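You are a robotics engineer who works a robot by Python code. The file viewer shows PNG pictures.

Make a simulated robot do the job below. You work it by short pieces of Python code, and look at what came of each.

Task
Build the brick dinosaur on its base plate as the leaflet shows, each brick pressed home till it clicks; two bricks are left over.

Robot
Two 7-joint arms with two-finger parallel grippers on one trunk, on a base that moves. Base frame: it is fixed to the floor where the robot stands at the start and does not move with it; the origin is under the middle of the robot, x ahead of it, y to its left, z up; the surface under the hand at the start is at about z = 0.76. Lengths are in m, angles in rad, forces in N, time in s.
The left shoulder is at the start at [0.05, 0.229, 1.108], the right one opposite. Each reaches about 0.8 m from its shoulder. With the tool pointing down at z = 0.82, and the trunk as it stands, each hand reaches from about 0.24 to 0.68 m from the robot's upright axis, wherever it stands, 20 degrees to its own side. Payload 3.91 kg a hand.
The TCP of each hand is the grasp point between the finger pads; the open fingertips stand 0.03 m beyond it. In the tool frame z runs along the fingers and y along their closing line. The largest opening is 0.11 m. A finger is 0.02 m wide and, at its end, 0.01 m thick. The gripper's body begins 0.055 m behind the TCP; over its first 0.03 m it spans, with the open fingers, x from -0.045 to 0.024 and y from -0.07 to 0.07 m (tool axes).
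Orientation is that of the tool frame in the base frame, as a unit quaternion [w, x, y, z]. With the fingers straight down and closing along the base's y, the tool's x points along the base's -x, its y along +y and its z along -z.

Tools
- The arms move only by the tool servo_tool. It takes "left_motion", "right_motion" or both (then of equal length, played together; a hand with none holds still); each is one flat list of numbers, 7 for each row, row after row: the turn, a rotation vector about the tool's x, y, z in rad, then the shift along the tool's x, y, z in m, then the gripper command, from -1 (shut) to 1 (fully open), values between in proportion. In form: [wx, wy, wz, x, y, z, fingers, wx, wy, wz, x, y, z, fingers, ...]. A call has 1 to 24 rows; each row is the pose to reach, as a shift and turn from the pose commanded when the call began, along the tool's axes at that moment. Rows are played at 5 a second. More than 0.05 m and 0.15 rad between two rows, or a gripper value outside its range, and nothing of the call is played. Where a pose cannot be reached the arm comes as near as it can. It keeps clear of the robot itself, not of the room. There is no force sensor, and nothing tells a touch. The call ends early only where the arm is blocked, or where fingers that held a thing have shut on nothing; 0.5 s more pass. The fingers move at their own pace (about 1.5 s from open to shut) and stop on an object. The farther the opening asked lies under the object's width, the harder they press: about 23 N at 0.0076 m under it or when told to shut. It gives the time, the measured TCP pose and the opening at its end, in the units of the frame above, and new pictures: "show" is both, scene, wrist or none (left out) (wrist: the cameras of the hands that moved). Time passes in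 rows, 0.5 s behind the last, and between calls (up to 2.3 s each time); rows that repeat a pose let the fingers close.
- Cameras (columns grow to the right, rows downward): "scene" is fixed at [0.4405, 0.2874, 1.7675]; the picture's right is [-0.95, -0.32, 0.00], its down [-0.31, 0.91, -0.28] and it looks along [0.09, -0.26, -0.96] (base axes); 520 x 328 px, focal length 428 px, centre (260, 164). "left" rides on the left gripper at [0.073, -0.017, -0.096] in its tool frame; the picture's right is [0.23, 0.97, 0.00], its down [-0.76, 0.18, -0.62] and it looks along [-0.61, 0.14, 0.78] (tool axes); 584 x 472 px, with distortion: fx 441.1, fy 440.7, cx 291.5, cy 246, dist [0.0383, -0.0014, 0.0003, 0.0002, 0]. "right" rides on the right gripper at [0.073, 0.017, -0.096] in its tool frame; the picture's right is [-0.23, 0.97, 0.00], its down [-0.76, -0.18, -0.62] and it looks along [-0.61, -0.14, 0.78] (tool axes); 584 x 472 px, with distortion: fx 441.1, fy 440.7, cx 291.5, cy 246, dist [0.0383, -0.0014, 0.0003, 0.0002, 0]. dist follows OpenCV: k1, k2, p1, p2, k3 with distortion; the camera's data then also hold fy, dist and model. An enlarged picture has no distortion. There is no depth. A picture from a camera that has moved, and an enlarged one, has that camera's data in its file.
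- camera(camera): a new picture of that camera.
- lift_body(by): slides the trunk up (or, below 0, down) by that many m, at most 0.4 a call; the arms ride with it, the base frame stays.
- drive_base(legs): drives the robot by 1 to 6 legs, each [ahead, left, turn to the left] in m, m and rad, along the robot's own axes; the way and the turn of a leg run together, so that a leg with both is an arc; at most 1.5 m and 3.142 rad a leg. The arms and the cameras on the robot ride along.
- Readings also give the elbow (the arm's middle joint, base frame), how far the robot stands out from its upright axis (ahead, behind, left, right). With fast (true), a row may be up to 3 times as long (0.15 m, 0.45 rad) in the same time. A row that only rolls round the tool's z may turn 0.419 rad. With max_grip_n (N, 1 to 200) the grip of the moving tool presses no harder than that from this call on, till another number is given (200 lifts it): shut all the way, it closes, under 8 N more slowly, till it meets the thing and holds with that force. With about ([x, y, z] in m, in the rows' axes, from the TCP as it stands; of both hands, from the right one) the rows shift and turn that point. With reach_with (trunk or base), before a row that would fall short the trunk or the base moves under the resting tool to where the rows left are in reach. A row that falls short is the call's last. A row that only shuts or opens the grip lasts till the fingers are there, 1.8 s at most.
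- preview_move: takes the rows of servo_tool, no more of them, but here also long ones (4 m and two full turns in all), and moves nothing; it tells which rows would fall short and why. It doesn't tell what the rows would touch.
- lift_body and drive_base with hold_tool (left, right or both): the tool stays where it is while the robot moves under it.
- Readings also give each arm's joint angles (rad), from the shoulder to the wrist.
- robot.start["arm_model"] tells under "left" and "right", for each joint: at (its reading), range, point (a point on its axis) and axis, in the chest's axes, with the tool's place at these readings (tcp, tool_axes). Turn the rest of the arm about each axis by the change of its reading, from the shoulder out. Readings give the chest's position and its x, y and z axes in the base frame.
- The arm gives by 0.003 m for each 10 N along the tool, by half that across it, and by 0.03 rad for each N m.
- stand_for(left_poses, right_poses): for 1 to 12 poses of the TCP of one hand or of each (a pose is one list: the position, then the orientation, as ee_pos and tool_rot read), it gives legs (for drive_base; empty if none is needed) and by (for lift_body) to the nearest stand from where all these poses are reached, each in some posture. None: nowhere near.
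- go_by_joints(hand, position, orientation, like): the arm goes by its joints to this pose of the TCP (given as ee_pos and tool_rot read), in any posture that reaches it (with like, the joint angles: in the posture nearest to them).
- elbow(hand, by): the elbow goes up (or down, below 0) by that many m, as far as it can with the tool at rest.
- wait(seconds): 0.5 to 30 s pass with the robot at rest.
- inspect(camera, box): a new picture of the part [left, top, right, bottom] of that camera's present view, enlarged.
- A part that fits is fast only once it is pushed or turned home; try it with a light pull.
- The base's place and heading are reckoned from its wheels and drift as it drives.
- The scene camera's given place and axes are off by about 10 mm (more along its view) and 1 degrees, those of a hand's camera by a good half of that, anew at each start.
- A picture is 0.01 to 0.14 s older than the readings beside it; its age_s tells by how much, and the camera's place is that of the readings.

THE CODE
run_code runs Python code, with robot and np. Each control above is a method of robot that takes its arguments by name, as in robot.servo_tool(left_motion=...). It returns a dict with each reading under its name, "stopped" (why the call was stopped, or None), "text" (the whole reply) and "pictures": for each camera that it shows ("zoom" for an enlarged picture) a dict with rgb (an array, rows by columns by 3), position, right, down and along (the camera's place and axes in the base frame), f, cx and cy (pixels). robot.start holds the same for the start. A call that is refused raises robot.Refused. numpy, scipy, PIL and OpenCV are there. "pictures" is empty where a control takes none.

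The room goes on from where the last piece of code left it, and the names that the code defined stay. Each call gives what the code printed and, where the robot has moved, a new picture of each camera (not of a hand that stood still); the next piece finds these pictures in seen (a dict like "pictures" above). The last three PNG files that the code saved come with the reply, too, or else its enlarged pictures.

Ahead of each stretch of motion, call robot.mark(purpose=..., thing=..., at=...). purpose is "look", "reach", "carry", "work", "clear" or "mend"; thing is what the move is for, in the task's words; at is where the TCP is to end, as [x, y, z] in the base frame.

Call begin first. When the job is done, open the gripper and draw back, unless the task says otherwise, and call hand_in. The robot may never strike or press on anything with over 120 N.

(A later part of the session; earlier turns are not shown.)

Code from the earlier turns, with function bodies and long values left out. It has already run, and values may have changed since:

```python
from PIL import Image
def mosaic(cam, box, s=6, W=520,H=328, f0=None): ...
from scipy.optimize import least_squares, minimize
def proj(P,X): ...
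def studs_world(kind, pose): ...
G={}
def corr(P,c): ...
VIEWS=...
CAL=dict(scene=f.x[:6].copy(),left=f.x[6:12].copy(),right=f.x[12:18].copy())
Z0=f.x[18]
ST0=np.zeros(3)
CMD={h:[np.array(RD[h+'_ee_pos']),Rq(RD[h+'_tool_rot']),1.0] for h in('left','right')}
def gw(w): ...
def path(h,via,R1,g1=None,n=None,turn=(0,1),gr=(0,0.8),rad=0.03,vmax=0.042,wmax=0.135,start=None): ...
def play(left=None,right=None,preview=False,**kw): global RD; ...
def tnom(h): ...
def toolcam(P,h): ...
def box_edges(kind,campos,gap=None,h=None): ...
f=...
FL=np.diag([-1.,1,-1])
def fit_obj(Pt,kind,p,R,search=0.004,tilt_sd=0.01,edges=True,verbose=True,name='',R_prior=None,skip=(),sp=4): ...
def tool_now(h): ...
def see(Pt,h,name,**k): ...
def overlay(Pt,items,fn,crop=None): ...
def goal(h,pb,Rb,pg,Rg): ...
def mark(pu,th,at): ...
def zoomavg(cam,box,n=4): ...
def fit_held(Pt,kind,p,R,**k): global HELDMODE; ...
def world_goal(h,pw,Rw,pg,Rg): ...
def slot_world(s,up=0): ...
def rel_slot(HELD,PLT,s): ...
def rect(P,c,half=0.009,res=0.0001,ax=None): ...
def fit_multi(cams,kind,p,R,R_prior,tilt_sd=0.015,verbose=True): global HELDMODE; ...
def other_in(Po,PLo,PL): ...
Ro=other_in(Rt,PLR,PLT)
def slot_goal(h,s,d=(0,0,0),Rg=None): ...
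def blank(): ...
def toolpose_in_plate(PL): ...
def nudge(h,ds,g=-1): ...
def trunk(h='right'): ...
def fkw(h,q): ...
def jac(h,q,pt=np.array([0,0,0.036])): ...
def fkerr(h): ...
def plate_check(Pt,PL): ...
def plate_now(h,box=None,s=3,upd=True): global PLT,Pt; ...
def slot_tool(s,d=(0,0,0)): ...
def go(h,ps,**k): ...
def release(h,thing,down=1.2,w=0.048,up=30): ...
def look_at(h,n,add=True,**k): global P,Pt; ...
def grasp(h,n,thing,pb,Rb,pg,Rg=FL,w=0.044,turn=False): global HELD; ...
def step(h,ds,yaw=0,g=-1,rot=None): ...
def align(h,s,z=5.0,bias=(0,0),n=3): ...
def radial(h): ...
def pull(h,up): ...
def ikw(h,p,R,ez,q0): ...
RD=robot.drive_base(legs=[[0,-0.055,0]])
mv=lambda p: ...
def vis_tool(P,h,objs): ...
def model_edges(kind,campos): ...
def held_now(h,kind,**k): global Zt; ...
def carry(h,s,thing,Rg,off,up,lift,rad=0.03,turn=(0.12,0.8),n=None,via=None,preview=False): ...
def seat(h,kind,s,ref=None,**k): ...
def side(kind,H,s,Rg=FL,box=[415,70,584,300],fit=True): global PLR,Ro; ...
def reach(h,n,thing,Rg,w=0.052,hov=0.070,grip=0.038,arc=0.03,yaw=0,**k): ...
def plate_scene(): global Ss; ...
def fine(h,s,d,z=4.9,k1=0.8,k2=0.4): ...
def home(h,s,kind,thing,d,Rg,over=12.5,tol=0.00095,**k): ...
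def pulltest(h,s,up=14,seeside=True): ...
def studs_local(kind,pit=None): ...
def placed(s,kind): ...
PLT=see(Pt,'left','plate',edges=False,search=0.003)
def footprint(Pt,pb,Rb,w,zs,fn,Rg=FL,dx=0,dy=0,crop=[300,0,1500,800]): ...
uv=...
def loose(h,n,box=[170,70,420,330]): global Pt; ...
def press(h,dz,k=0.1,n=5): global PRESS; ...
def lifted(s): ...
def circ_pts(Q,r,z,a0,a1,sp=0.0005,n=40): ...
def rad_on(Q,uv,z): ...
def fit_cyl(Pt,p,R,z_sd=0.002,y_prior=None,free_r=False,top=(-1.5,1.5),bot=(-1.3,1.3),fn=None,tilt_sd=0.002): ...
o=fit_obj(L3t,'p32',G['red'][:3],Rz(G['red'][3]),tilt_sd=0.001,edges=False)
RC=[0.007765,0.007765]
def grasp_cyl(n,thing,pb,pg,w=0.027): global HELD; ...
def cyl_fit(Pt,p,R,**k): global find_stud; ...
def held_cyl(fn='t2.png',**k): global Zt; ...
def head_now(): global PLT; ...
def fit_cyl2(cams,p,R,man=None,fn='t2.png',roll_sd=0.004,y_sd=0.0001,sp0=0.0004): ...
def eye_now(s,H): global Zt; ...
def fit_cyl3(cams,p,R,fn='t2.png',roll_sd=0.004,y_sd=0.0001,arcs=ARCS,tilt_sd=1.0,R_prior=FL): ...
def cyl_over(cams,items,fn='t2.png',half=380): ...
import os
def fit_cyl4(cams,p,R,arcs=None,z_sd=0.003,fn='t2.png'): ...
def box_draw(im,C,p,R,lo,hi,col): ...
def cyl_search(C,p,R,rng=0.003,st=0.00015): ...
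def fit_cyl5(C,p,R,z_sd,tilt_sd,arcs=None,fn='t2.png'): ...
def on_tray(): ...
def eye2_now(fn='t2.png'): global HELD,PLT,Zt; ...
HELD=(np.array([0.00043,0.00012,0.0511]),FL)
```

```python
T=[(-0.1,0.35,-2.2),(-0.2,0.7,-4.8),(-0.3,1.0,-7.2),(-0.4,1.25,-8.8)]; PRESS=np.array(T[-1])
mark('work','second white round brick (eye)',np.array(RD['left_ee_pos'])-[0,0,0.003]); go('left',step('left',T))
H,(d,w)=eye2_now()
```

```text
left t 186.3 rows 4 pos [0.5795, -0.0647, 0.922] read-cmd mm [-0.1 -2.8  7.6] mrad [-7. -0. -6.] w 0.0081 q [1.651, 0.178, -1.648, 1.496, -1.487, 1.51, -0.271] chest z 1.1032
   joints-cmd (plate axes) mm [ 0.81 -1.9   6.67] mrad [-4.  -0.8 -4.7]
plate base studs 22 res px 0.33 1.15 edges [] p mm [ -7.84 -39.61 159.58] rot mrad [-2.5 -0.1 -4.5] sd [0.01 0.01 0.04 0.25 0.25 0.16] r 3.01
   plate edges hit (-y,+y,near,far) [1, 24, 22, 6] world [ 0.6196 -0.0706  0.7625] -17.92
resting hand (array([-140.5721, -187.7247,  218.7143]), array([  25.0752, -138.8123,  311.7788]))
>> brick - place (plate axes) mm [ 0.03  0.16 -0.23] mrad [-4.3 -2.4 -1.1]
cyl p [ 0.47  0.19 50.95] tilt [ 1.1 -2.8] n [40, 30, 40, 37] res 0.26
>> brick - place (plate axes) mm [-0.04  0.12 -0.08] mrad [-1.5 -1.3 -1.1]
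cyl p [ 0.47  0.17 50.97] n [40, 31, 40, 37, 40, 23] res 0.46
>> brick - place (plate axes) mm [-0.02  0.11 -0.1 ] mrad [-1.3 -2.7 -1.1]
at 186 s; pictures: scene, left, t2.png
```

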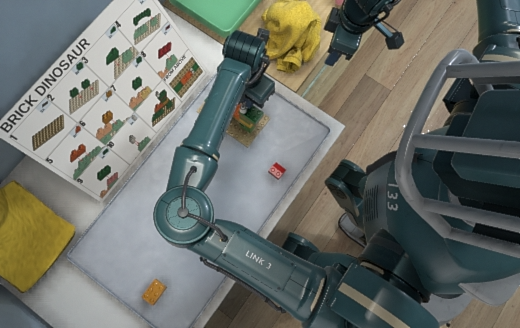

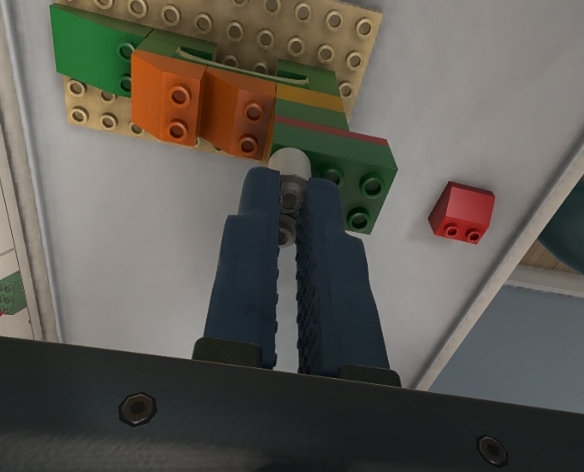

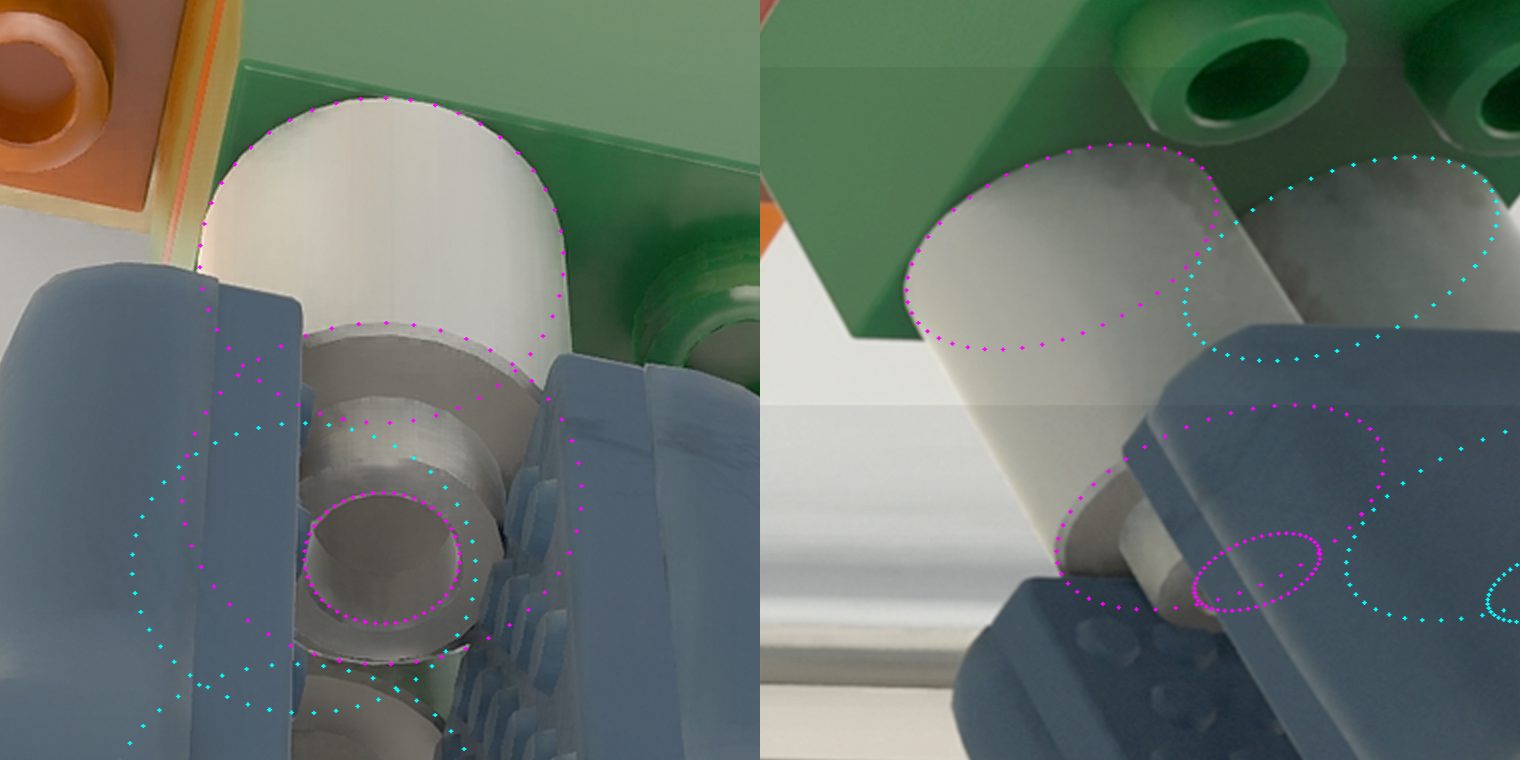

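```python
mark('work','second white round brick (eye)',np.array(RD['left_ee_pos'])+[0,0,0.0015]); pull('left',9.3)
H,(d,w)=eye2_now()
```

```text
left t 187.3 rows 3 pos [0.5796, -0.0647, 0.9225] read-cmd mm [-0.  -1.4 -1.2] mrad [ 2.  1. -6.] w 0.0082 q [1.653, 0.176, -1.646, 1.494, -1.484, 1.517, -0.269] chest z 1.1028
   joints-cmd (plate axes) mm [-0.04 -0.52 -1.58] mrad [-0.   1.5 -2.7]
plate base studs 21 res px 0.31 1.23 edges [] p mm [ -7.26 -39.79 159.65] rot mrad [ 0.3  2.2 -6.6] sd [0.01 0.01 0.04 0.3  0.27 0.17] r 3.01
   plate edges hit (-y,+y,near,far) [0, 23, 22, 6] world [ 0.6195 -0.0698  0.7628] -18.04
resting hand (array([-139.5031, -188.0199,  218.1916]), array([  24.8287, -138.5017,  312.7409]))
>> brick - place (plate axes) mm [ 0.06  0.1  -0.13] mrad [ 0.8 -0.6  1. ]
cyl p [ 0.46  0.21 50.94] tilt [ 3.6 -2.9] n [40, 30, 40, 37] res 0.25
>> brick - place (plate axes) mm [-0.03  0.06  0.03] mrad [3.8 3.  1. ]
cyl p [ 0.43  0.21 51.02] n [40, 30, 40, 37, 40, 23] res 0.44
>> brick - place (plate axes) mm [-0.02  0.1  -0.05] mrad [3.9 2.2 1. ]
at 187 s; pictures: scene, t2.png
```

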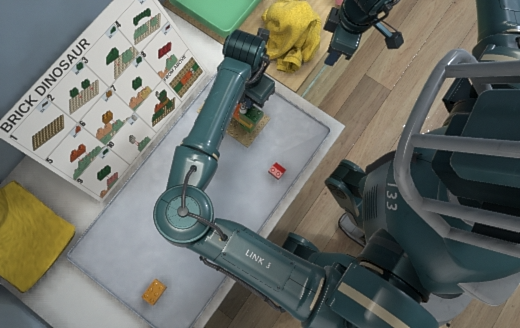

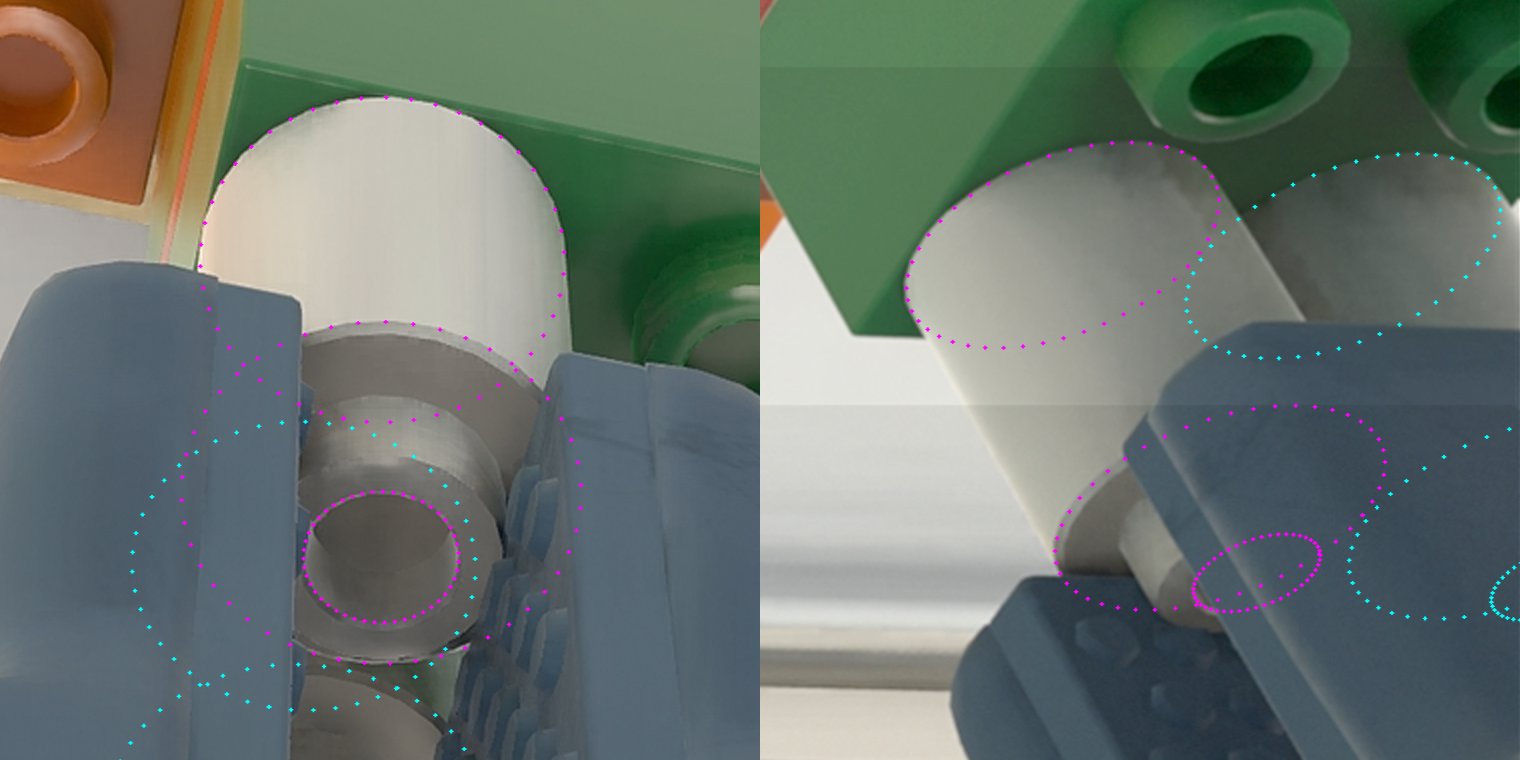

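```python
go('left',step('left',[(0,0,1.3)]))
H,(d,w)=eye2_now()
```

```text
left t 187.9 rows 1 pos [0.5797, -0.0647, 0.9239] read-cmd mm [ 0.1 -1.4 -1.1] mrad [ 2.  1. -6.] w 0.0082 q [1.656, 0.176, -1.644, 1.494, -1.48, 1.52, -0.269] chest z 1.1029
   joints-cmd (plate axes) mm [-0.36 -0.59 -0.94] mrad [-0.1  2.8 -2.6]
plate base studs 22 res px 0.25 0.73 edges [] p mm [ -7.02 -38.03 160.36] rot mrad [-2.8 18.2 -3.7] sd [0.01 0.01 0.04 0.26 0.25 0.17] r 3.009
   plate edges hit (-y,+y,near,far) [0, 14, 21, 7] world [ 0.6178 -0.0695  0.7635] -17.87
resting hand (array([-141.4778, -187.887 ,  214.0944]), array([  25.5547, -154.7521,  310.5718]))
>> brick - place (plate axes) mm [ 0.06  0.11 -0.07] mrad [  4.  -16.6  -1.8]
cyl p [ 0.46  0.21 50.94] tilt [ 3.5 -3. ] n [40, 30, 40, 37] res 0.25
>> brick - place (plate axes) mm [-0.03  0.07  0.09] mrad [  7.  -13.1  -1.8]
cyl p [ 0.46  0.2  50.97] n [40, 30, 40, 37, 40, 16] res 0.43
>> brick - place (plate axes) mm [-0.02  0.08  0.06] mrad [  6.9 -13.8  -1.8]
at 188 s; pictures: scene, t2.png
```

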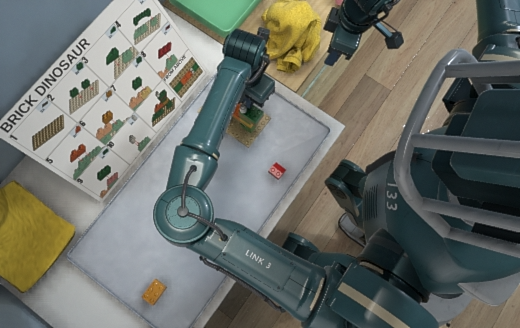

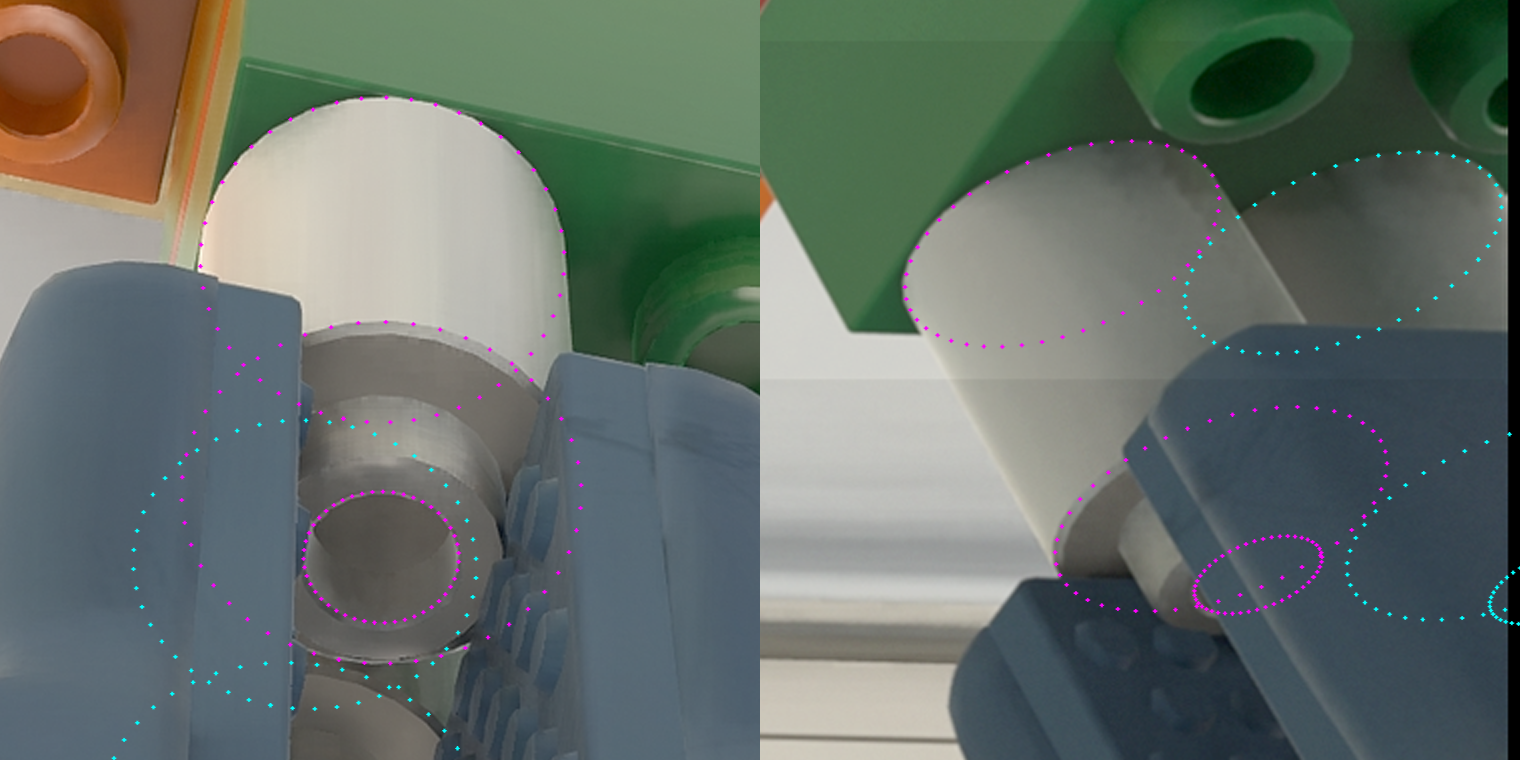

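```python
ps=nudge('left',[(0,0.2,-3.6),(0,0.5,-6.4),(0,0.1,-4.0)])
mark('work','second white round brick (eye)',ps[-1][0]); go('left',ps)
release('left','second white round brick (eye)',down=0,w=0.05,up=36)
head_now()
Zt=toolcam(zoomavg('left',[220,85,350,215],4),'left'); side('cyl',HELD,'wL',fit=False)
Hr=fit_cyl4([Zt,Ro],*slot_tool('wR'),fn=None); rel_slot(Hr,PLT,'wR')
Hl=fit_cyl4([Zt,Ro],*slot_tool('wL'),arcs=[[(RC[0],.01895,np.pi,1.6),(.00297,.0232,0,np.pi)],[(RC[0],.00025,-0.5,0.8),(RC[0],.01895,0,1.4)]],fn=None); rel_slot(Hl,PLT,'wL')
cyl_over([Zt,Ro],[slot_tool('wR'),slot_tool('wL')],half=460)
```

```text
left t 188.6 rows 3 pos [0.58, -0.064, 0.922] read-cmd mm [ 0.4 -0.8  1. ] mrad [ 0.  0. -6.] w 0.0082 q [1.653, 0.176, -1.646, 1.494, -1.485, 1.515, -0.271] chest z 1.103
   joints-cmd (plate axes) mm [ 0.31 -0.91  1.32] mrad [-1.7 -0.  -4.7]
left t 190.4 rows 4 pos [0.5813, -0.0635, 0.9566] read-cmd mm [ 1.1 -0.3 -0.4] mrad [-3.  0. -6.] w 0.0496 q [1.705, 0.178, -1.604, 1.48, -1.438, 1.571, -0.283] chest z 1.1029
   joints-cmd (plate axes) mm [1.47 0.26 0.02] mrad [-2.6 -0.2 -4.1]
plate base studs 15 res px 0.18 0.49 edges [] p mm [ -6.77 -37.54 194.92] rot mrad [-0.2  2.3 -8.6] sd [0.02 0.01 0.06 0.36 0.43 0.21] r 3.019
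   plate edges hit (-y,+y,near,far) [0, 29, 2, 0] world [ 0.619  -0.0692  0.7617] -18.15
 b32 studs 1 res px 0.0 0.0 edges [] p mm [ -6.72  18.22 105.16] rot mrad [ 0. -0. -0.] sd [  4.57   2.82   8.96   0.5    0.5  190.59] r 3.058
>> brick - place (plate axes) mm [0.   0.02 0.01] mrad [-0.  0. -0.]
resting hand (array([-139.1316, -188.2449,  218.4597]), array([  25.4453, -137.9338,  315.2219]))
cyl p [ 1.47  2.41 86.69] n [11, 5, 13, 8, 11] res 0.66
>> brick - place (plate axes) mm [-0.22 -0.09 -0.66] mrad [-19.2   2.9   0. ]
cyl p [-22.73  -0.97  86.83] n [6, 27, 6] res 0.51
>> brick - place (plate axes) mm [ 3.09  8.12 -0.86] mrad [ 305.  -222.6   -0. ]
at 190 s; pictures: scene, left, t.png, t2.png
```

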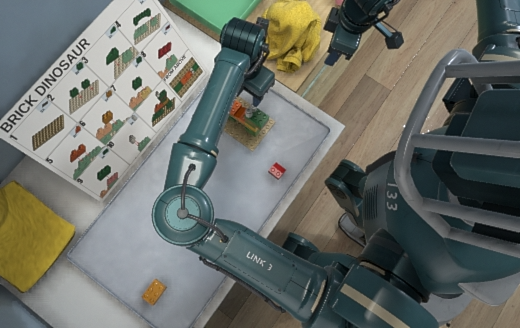

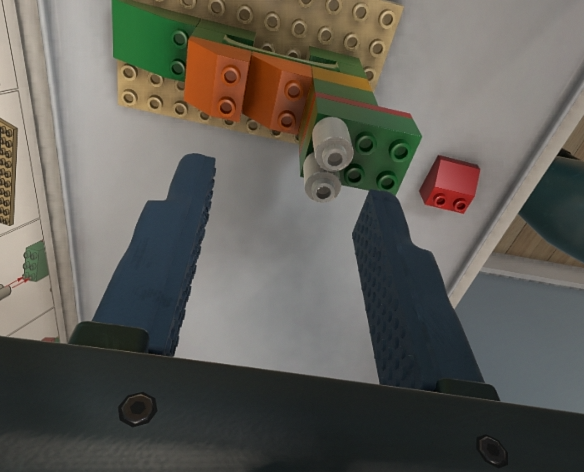

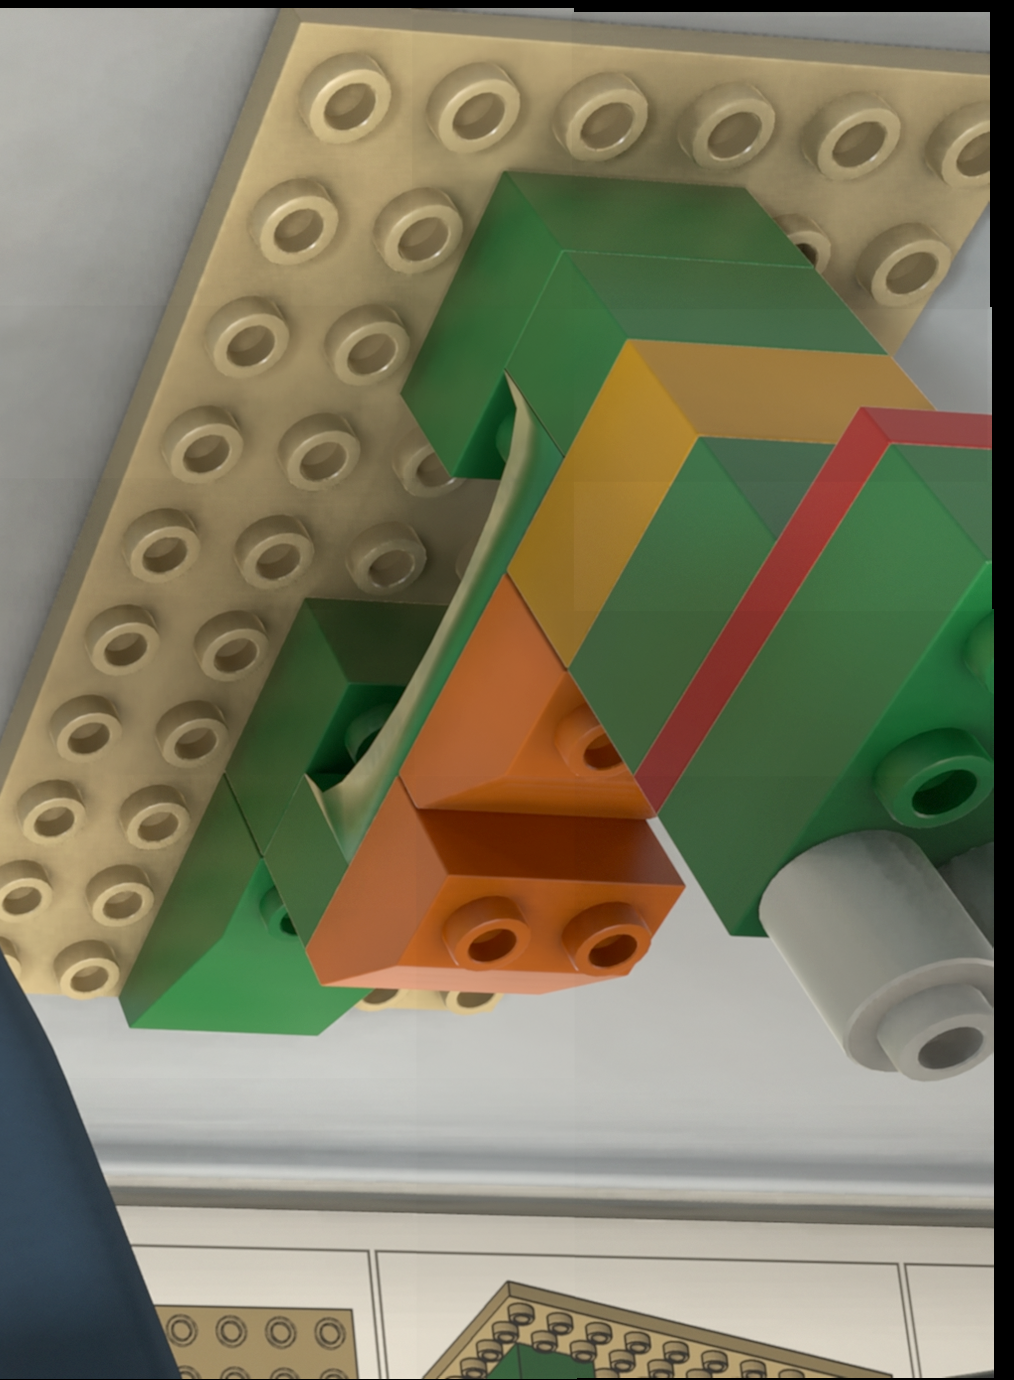

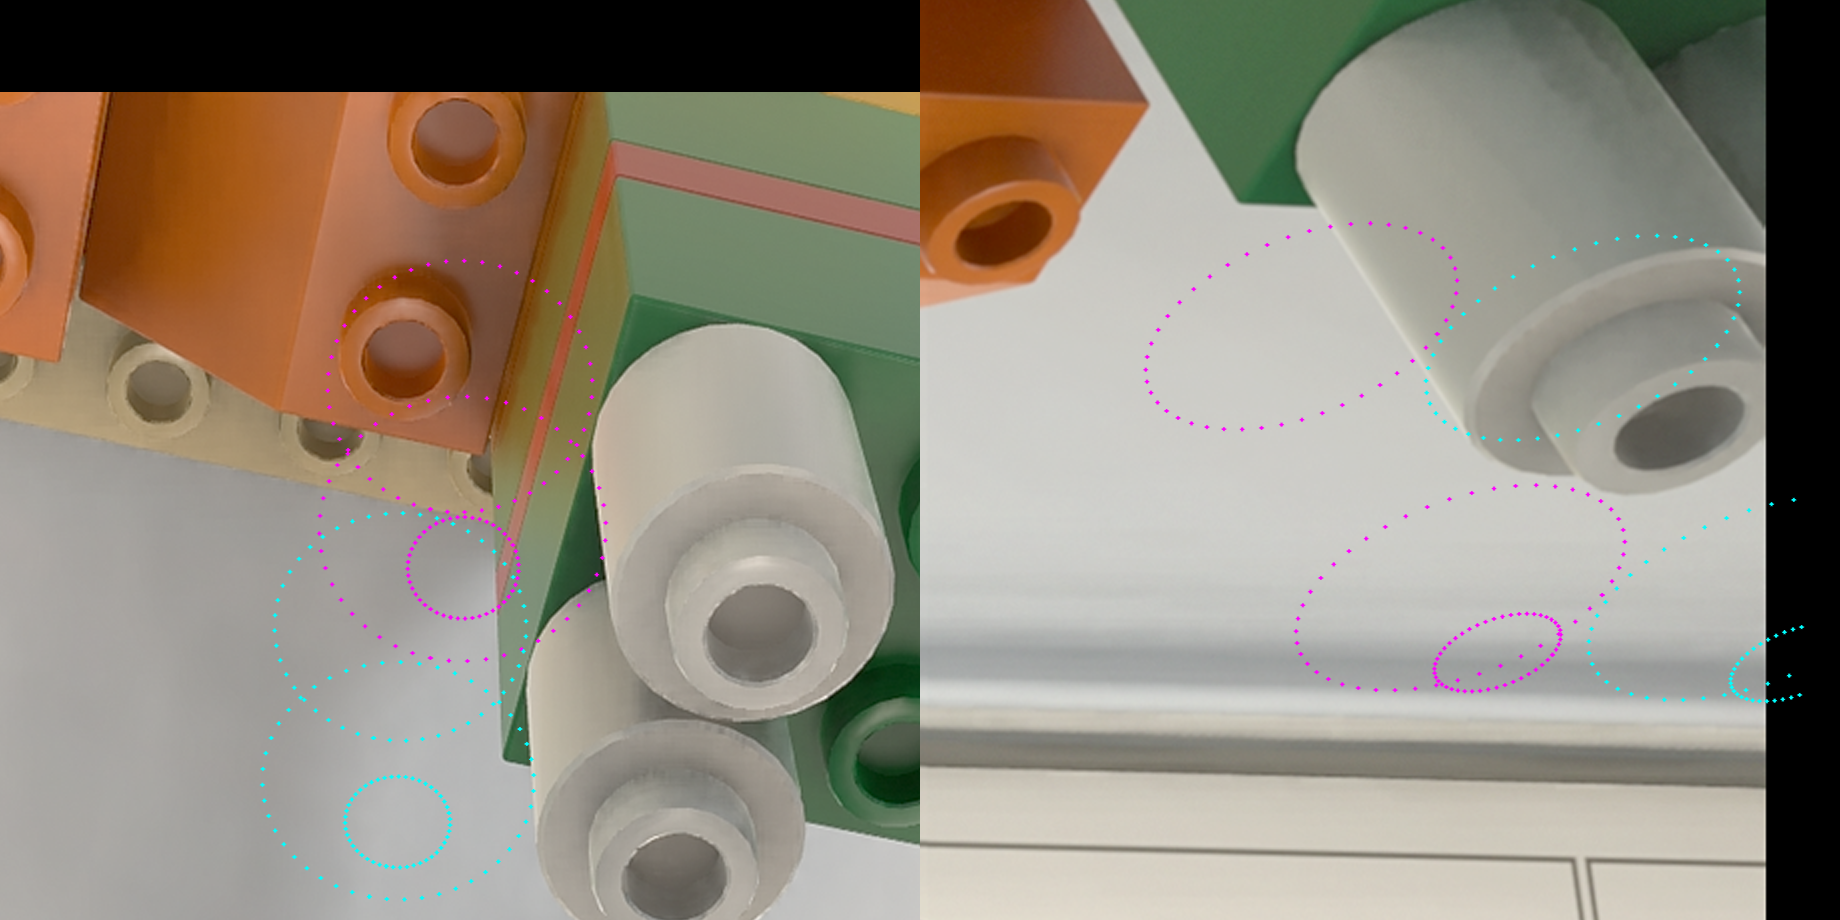

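```python
G['plate'][:2]=np.array([0.619,-0.0692])-0.016*np.array([np.cos(np.radians(-18.15)),np.sin(np.radians(-18.15))]); G['plate'][3]=np.radians(-18.15)
head_now()
Zt=toolcam(zoomavg('left',[275,100,385,210],4),'left'); side('cyl',HELD,'wL',fit=False)
Hr=fit_cyl4([Zt,Ro],*slot_tool('wR'),arcs=[[(RC[0],.00025,0,1.3),(RC[0],.01895,np.pi,1.3),(RC[0],.01895,0,1.3),(.00297,.0232,0,np.pi)],[(RC[0],.00025,0,1.3),(RC[0],.01895,0,1.4),(.00297,.0232,0,np.pi)]],fn=None); rel_slot(Hr,PLT,'wR')
Hl=fit_cyl5(Zt,*slot_tool('wL'),0.0002,0.005,arcs=[(RC[0],.01895,np.pi,2.2),(.00297,.0232,0,np.pi)],fn=None); rel_slot(Hl,PLT,'wL')
cyl_over([Zt,Ro],[slot_tool('wL'),slot_tool('wR')],half=560); os.remove('t.png')
plate_scene()
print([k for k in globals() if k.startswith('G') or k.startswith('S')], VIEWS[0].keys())
```

```text
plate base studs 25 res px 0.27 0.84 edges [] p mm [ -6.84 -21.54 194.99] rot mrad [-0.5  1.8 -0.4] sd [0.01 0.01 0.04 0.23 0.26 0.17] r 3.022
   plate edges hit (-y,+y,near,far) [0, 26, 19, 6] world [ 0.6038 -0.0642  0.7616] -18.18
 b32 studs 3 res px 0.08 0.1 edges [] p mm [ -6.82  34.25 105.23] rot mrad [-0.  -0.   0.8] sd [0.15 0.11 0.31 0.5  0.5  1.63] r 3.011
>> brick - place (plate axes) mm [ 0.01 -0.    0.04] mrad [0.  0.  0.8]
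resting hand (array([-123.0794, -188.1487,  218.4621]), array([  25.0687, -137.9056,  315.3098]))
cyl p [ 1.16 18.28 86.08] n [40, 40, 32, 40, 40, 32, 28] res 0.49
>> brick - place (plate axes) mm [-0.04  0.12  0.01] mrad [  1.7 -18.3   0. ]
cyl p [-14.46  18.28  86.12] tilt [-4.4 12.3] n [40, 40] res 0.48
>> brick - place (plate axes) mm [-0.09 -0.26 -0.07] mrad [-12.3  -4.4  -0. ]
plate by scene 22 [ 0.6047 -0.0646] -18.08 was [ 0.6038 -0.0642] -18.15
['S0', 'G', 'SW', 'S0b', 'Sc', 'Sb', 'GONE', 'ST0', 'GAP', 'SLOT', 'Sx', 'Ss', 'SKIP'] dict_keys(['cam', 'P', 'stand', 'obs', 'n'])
at 190 s; pictures: none, as the robot has not moved
```

```python
cyl_over([Zt,Ro],[slot_tool('wR'),slot_tool('wL')],'t2.png',half=480)
print(VIEWS[0]['cam'],VIEWS[0]['stand'],ST0 if not hasattr(ST0,'shape') else ST0, VIEWS[0]['P']['rgb'].shape)
S_0=corr(VIEWS[0]['P'],CAL['scene']+VIEWS[0]['n'])
o=[a for a in VIEWS[0]['obs'] if a[0]=='plate']; print(len(o), o[:2])
idx=[a[1] for a in o]; uv=np.array([a[2] for a in o])
f=least_squares(lambda x:(proj(S_0,studs_world('base',[x[0],x[1],Z0,x[2]])[idx])-uv).ravel(),G['plate'][[0,1,3]],x_scale=1e-3); print('start',f.x[:2],np.degrees(f.x[2]),'now',G['plate'][:2],'shift',np.linalg.norm(f.x[:2]-G['plate'][:2]))
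```

```text
Traceback (most recent call last):
  File "code133", line 2, in <module>
    print(VIEWS[0]['cam'],VIEWS[0]['stand'],ST0 if not hasattr(ST0,'shape') else ST0, VIEWS[0]['P']['rgb'].shape)
                                                                                      ~~~~~~~~~~~~~^^^^^^^
KeyError: 'rgb'
at 190 s; pictures: t2.png
```

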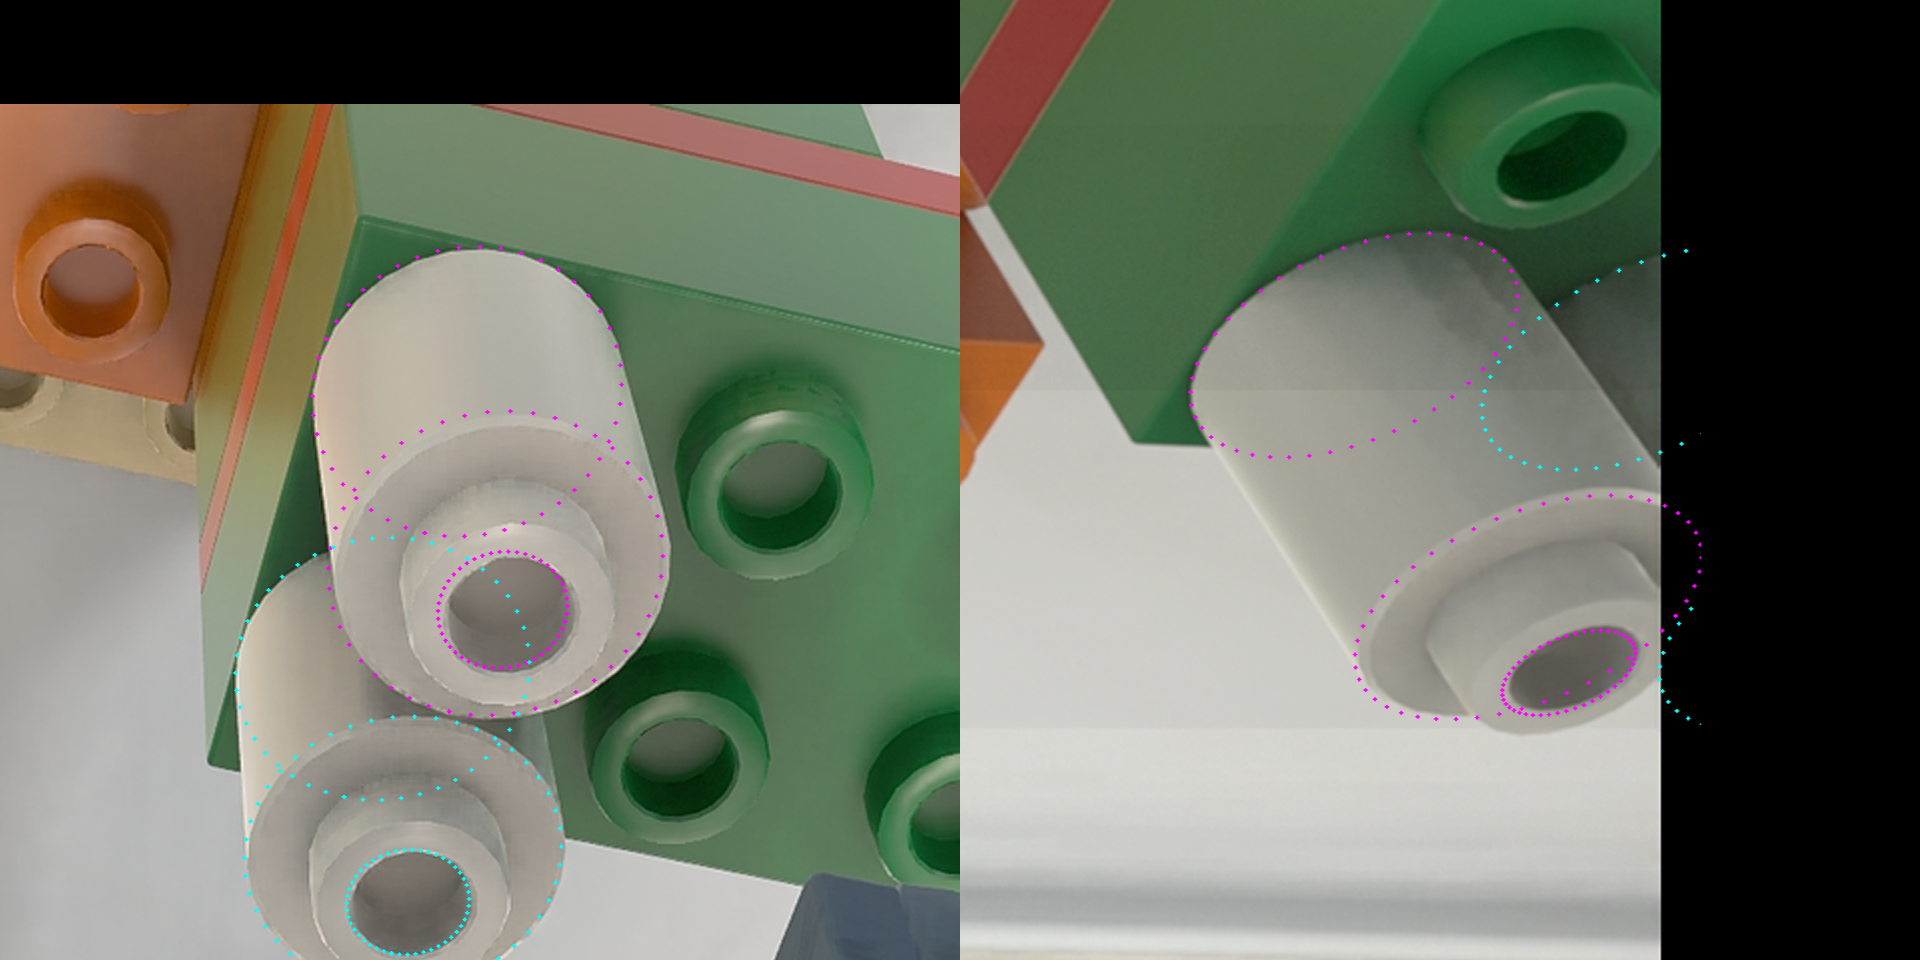

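```python
c=0.5*(slot_tool('wR')[0]+slot_tool('wL')[0])+PLT[1]@np.array([0.0005,-0.0012,0.0232])
p=CMD['left'][0]+CMD['left'][1]@(c-np.array([0,0.0001,0.0319+0.002]))
ps=path('left',[p+[0,0,0.012],p],CMD['left'][1],-1,n=6,gr=(0,0.5),rad=0.03)
mark('mend','second white round brick (eye)',p-[0,0,0.002]); go('left',ps)
head_now(); print('wR',slot_tool('wR')[0],'wL',slot_tool('wL')[0]); side('cyl',HELD,'wL',fit=False)
```

```text
left t 192.1 rows 6 pos [0.5668, -0.053, 0.9289] read-cmd mm [ 1.7 -0.3  0.9] mrad [-3.  0. -1.] w 0.0001 q [1.663, 0.213, -1.635, 1.581, -1.48, 1.522, -0.218] chest z 1.1029
   joints-cmd (plate axes) mm [ 0.93 -0.21  0.09] mrad [-3.6  0.3 -2.1]
plate base studs 20 res px 0.28 0.87 edges [] p mm [ -1.08 -40.25 166.5 ] rot mrad [-0.5  1.2  2.7] sd [0.01 0.01 0.04 0.22 0.23 0.16] r 3.012
   plate edges hit (-y,+y,near,far) [0, 25, 21, 6] world [ 0.6054 -0.0647  0.7624] -17.92
 b32 studs 3 res px 0.07 0.11 edges [] p mm [-1.1  15.62 76.84] rot mrad [ 0.  -0.  -0.3] sd [0.12 0.07 0.23 0.5  0.5  1.43] r 3.012
>> brick - place (plate axes) mm [-0.02  0.02 -0.04] mrad [-0.   0.  -0.3]
wR [ 0.007  -0.0004  0.0577] wL [-0.009  -0.0004  0.0576]
resting hand (array([-123.0505, -188.0856,  218.423 ]), array([  25.0395, -137.8076,  315.3171]))
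at 192 s; pictures: scene, left, t.png
```

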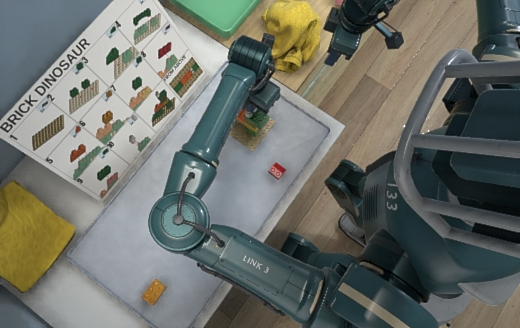

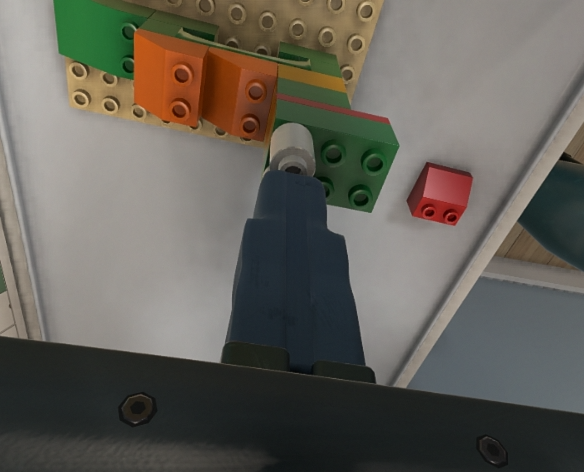

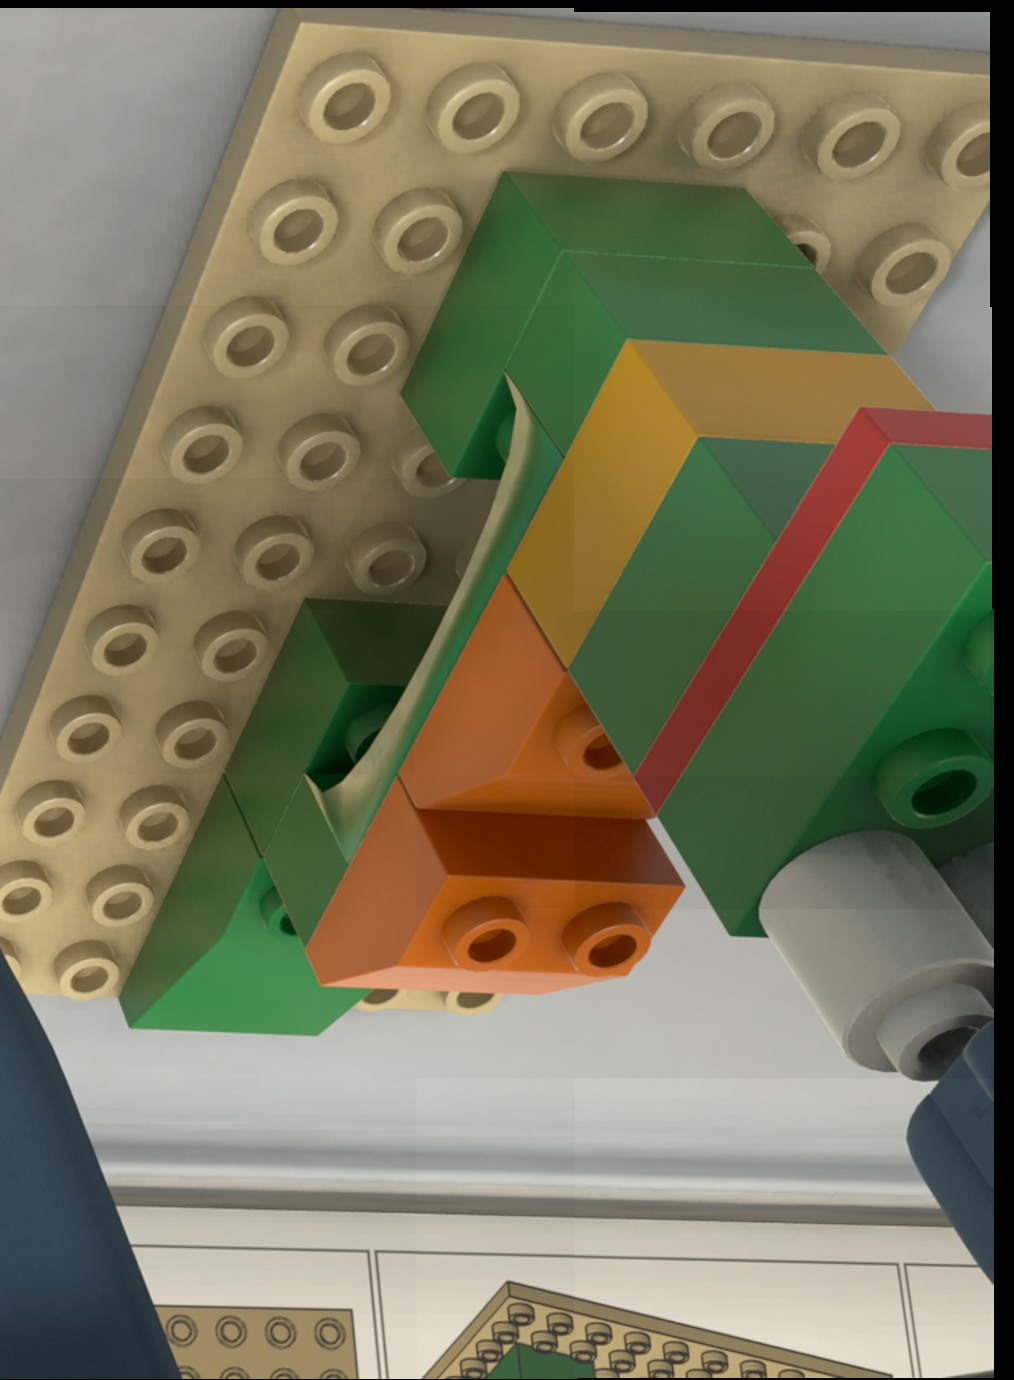

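```python
T=[(0,0,-2.4),(0.1,0.4,-5.2),(0.1,0.9,-8.0),(0.1,1.25,-10.0)]; PRESS=np.array(T[-1]); go('left',nudge('left',T))
head_now(); print('wR',slot_tool('wR')[0],'wL',slot_tool('wL')[0]); side('cyl',HELD,'wL',fit=False); os.remove('t.png')
Zt=toolcam(zoomavg('left',[240,105,350,215],4),'left')
Hr=fit_cyl4([Zt,Ro],*slot_tool('wR'),arcs=[[(RC[0],.00025,0,1.3),(RC[0],.01895,0,1.5)],[(RC[0],.00025,0,1.3),(RC[0],.01895,0,1.4)]],fn=None); rel_slot(Hr,PLT,'wR')
cyl_over([Zt,Ro],[slot_tool('wR')])
```

```text
left t 193.0 rows 4 pos [0.5665, -0.0535, 0.926] read-cmd mm [ 0.9 -2.   8. ] mrad [-10.  -3.  -3.] w 0.0001 q [1.658, 0.215, -1.637, 1.587, -1.489, 1.513, -0.215] chest z 1.1032
   joints-cmd (plate axes) mm [ 0.66 -2.06  7.7 ] mrad [-8.2 -4.6 -3.4]
plate base studs 20 res px 0.25 0.88 edges [] p mm [ -2.42 -39.56 164.02] rot mrad [-2.9 -0.4  1.6] sd [0.01 0.01 0.04 0.23 0.23 0.16] r 3.014
   plate edges hit (-y,+y,near,far) [0, 24, 20, 6] world [ 0.6053 -0.065   0.7622] -17.99
 b32 studs 3 res px 0.08 0.09 edges [] p mm [-2.11 16.   74.26] rot mrad [-0.  -0.  -0.1] sd [0.12 0.07 0.22 0.5  0.5  1.42] r 3.016
>> brick - place (plate axes) mm [-0.04  0.08 -0.14] mrad [ 0.   0.  -0.1]
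wR [ 0.0061 -0.0001  0.0552] wL [-0.0099 -0.0001  0.0551]
resting hand (array([-123.703 , -188.1504,  218.6924]), array([  25.1074, -138.805 ,  315.4447]))
cyl p [ 5.97 -0.11 55.25] n [40, 33, 40, 22] res 0.47
>> brick - place (plate axes) mm [ 0.01  0.12 -0.1 ] mrad [-1.6 -7.6 -0. ]
at 193 s; pictures: scene, t2.png
```

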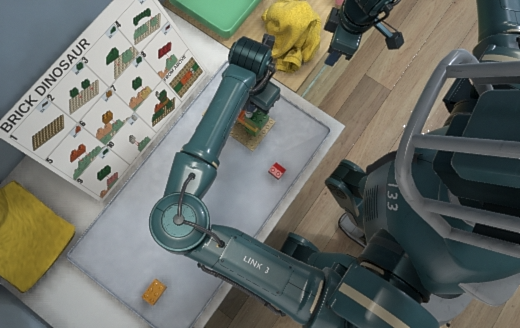

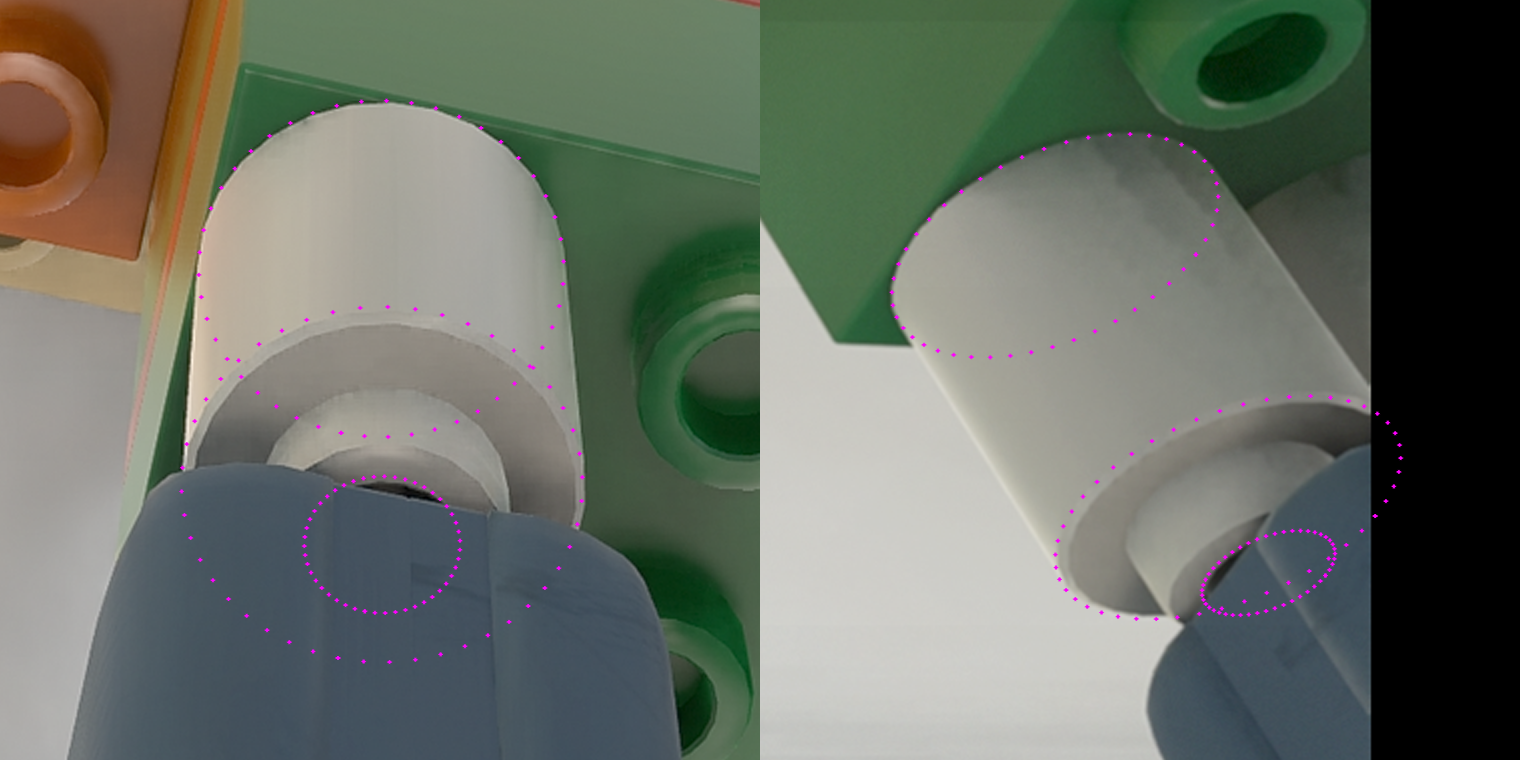

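```python
ps=nudge('left',[(-0.05,-0.55,3.5),(-0.1,-1.2,9),(-0.1,-1.2,22)])+[nudge('left',[(-0.1,-1.2,z)],gw(w))[0] for z,w in((46,0.02),(72,0.04),(94,0.06),(107,0.08),(112,0.08))]
r=play(left=ps,preview=True); assert 'every row' in r['text']
mark('clear','brick dinosaur',ps[-1][0]); go('left',ps)
side('cyl',HELD,'wL',fit=False,box=[415,55,584,270])
Pt=toolcam(mosaic('left',[150,0,450,140],s=6),'left'); Image.fromarray(np.clip((Pt['rgb']/255)**0.8*290,0,255).astype(np.uint8)).save('a.png')
```

```text
8 rows; every row is in reach
left t 194.9 rows 8 pos [0.5673, -0.0539, 1.0293] read-cmd mm [ 1.8 -0.5 -0.7] mrad [ 3. -0.  2.] w 0.0801 q [1.815, 0.19, -1.511, 1.497, -1.335, 1.693, -0.25] chest z 1.1022
   joints-cmd (plate axes) mm [ 1.5  -0.55 -1.3 ] mrad [0.3 3.1 0.1]
resting hand (array([-122.5629, -188.5536,  218.4289]), array([  25.478 , -137.4216,  316.1071]))
at 195 s; pictures: scene, left, t.png, a.png
```

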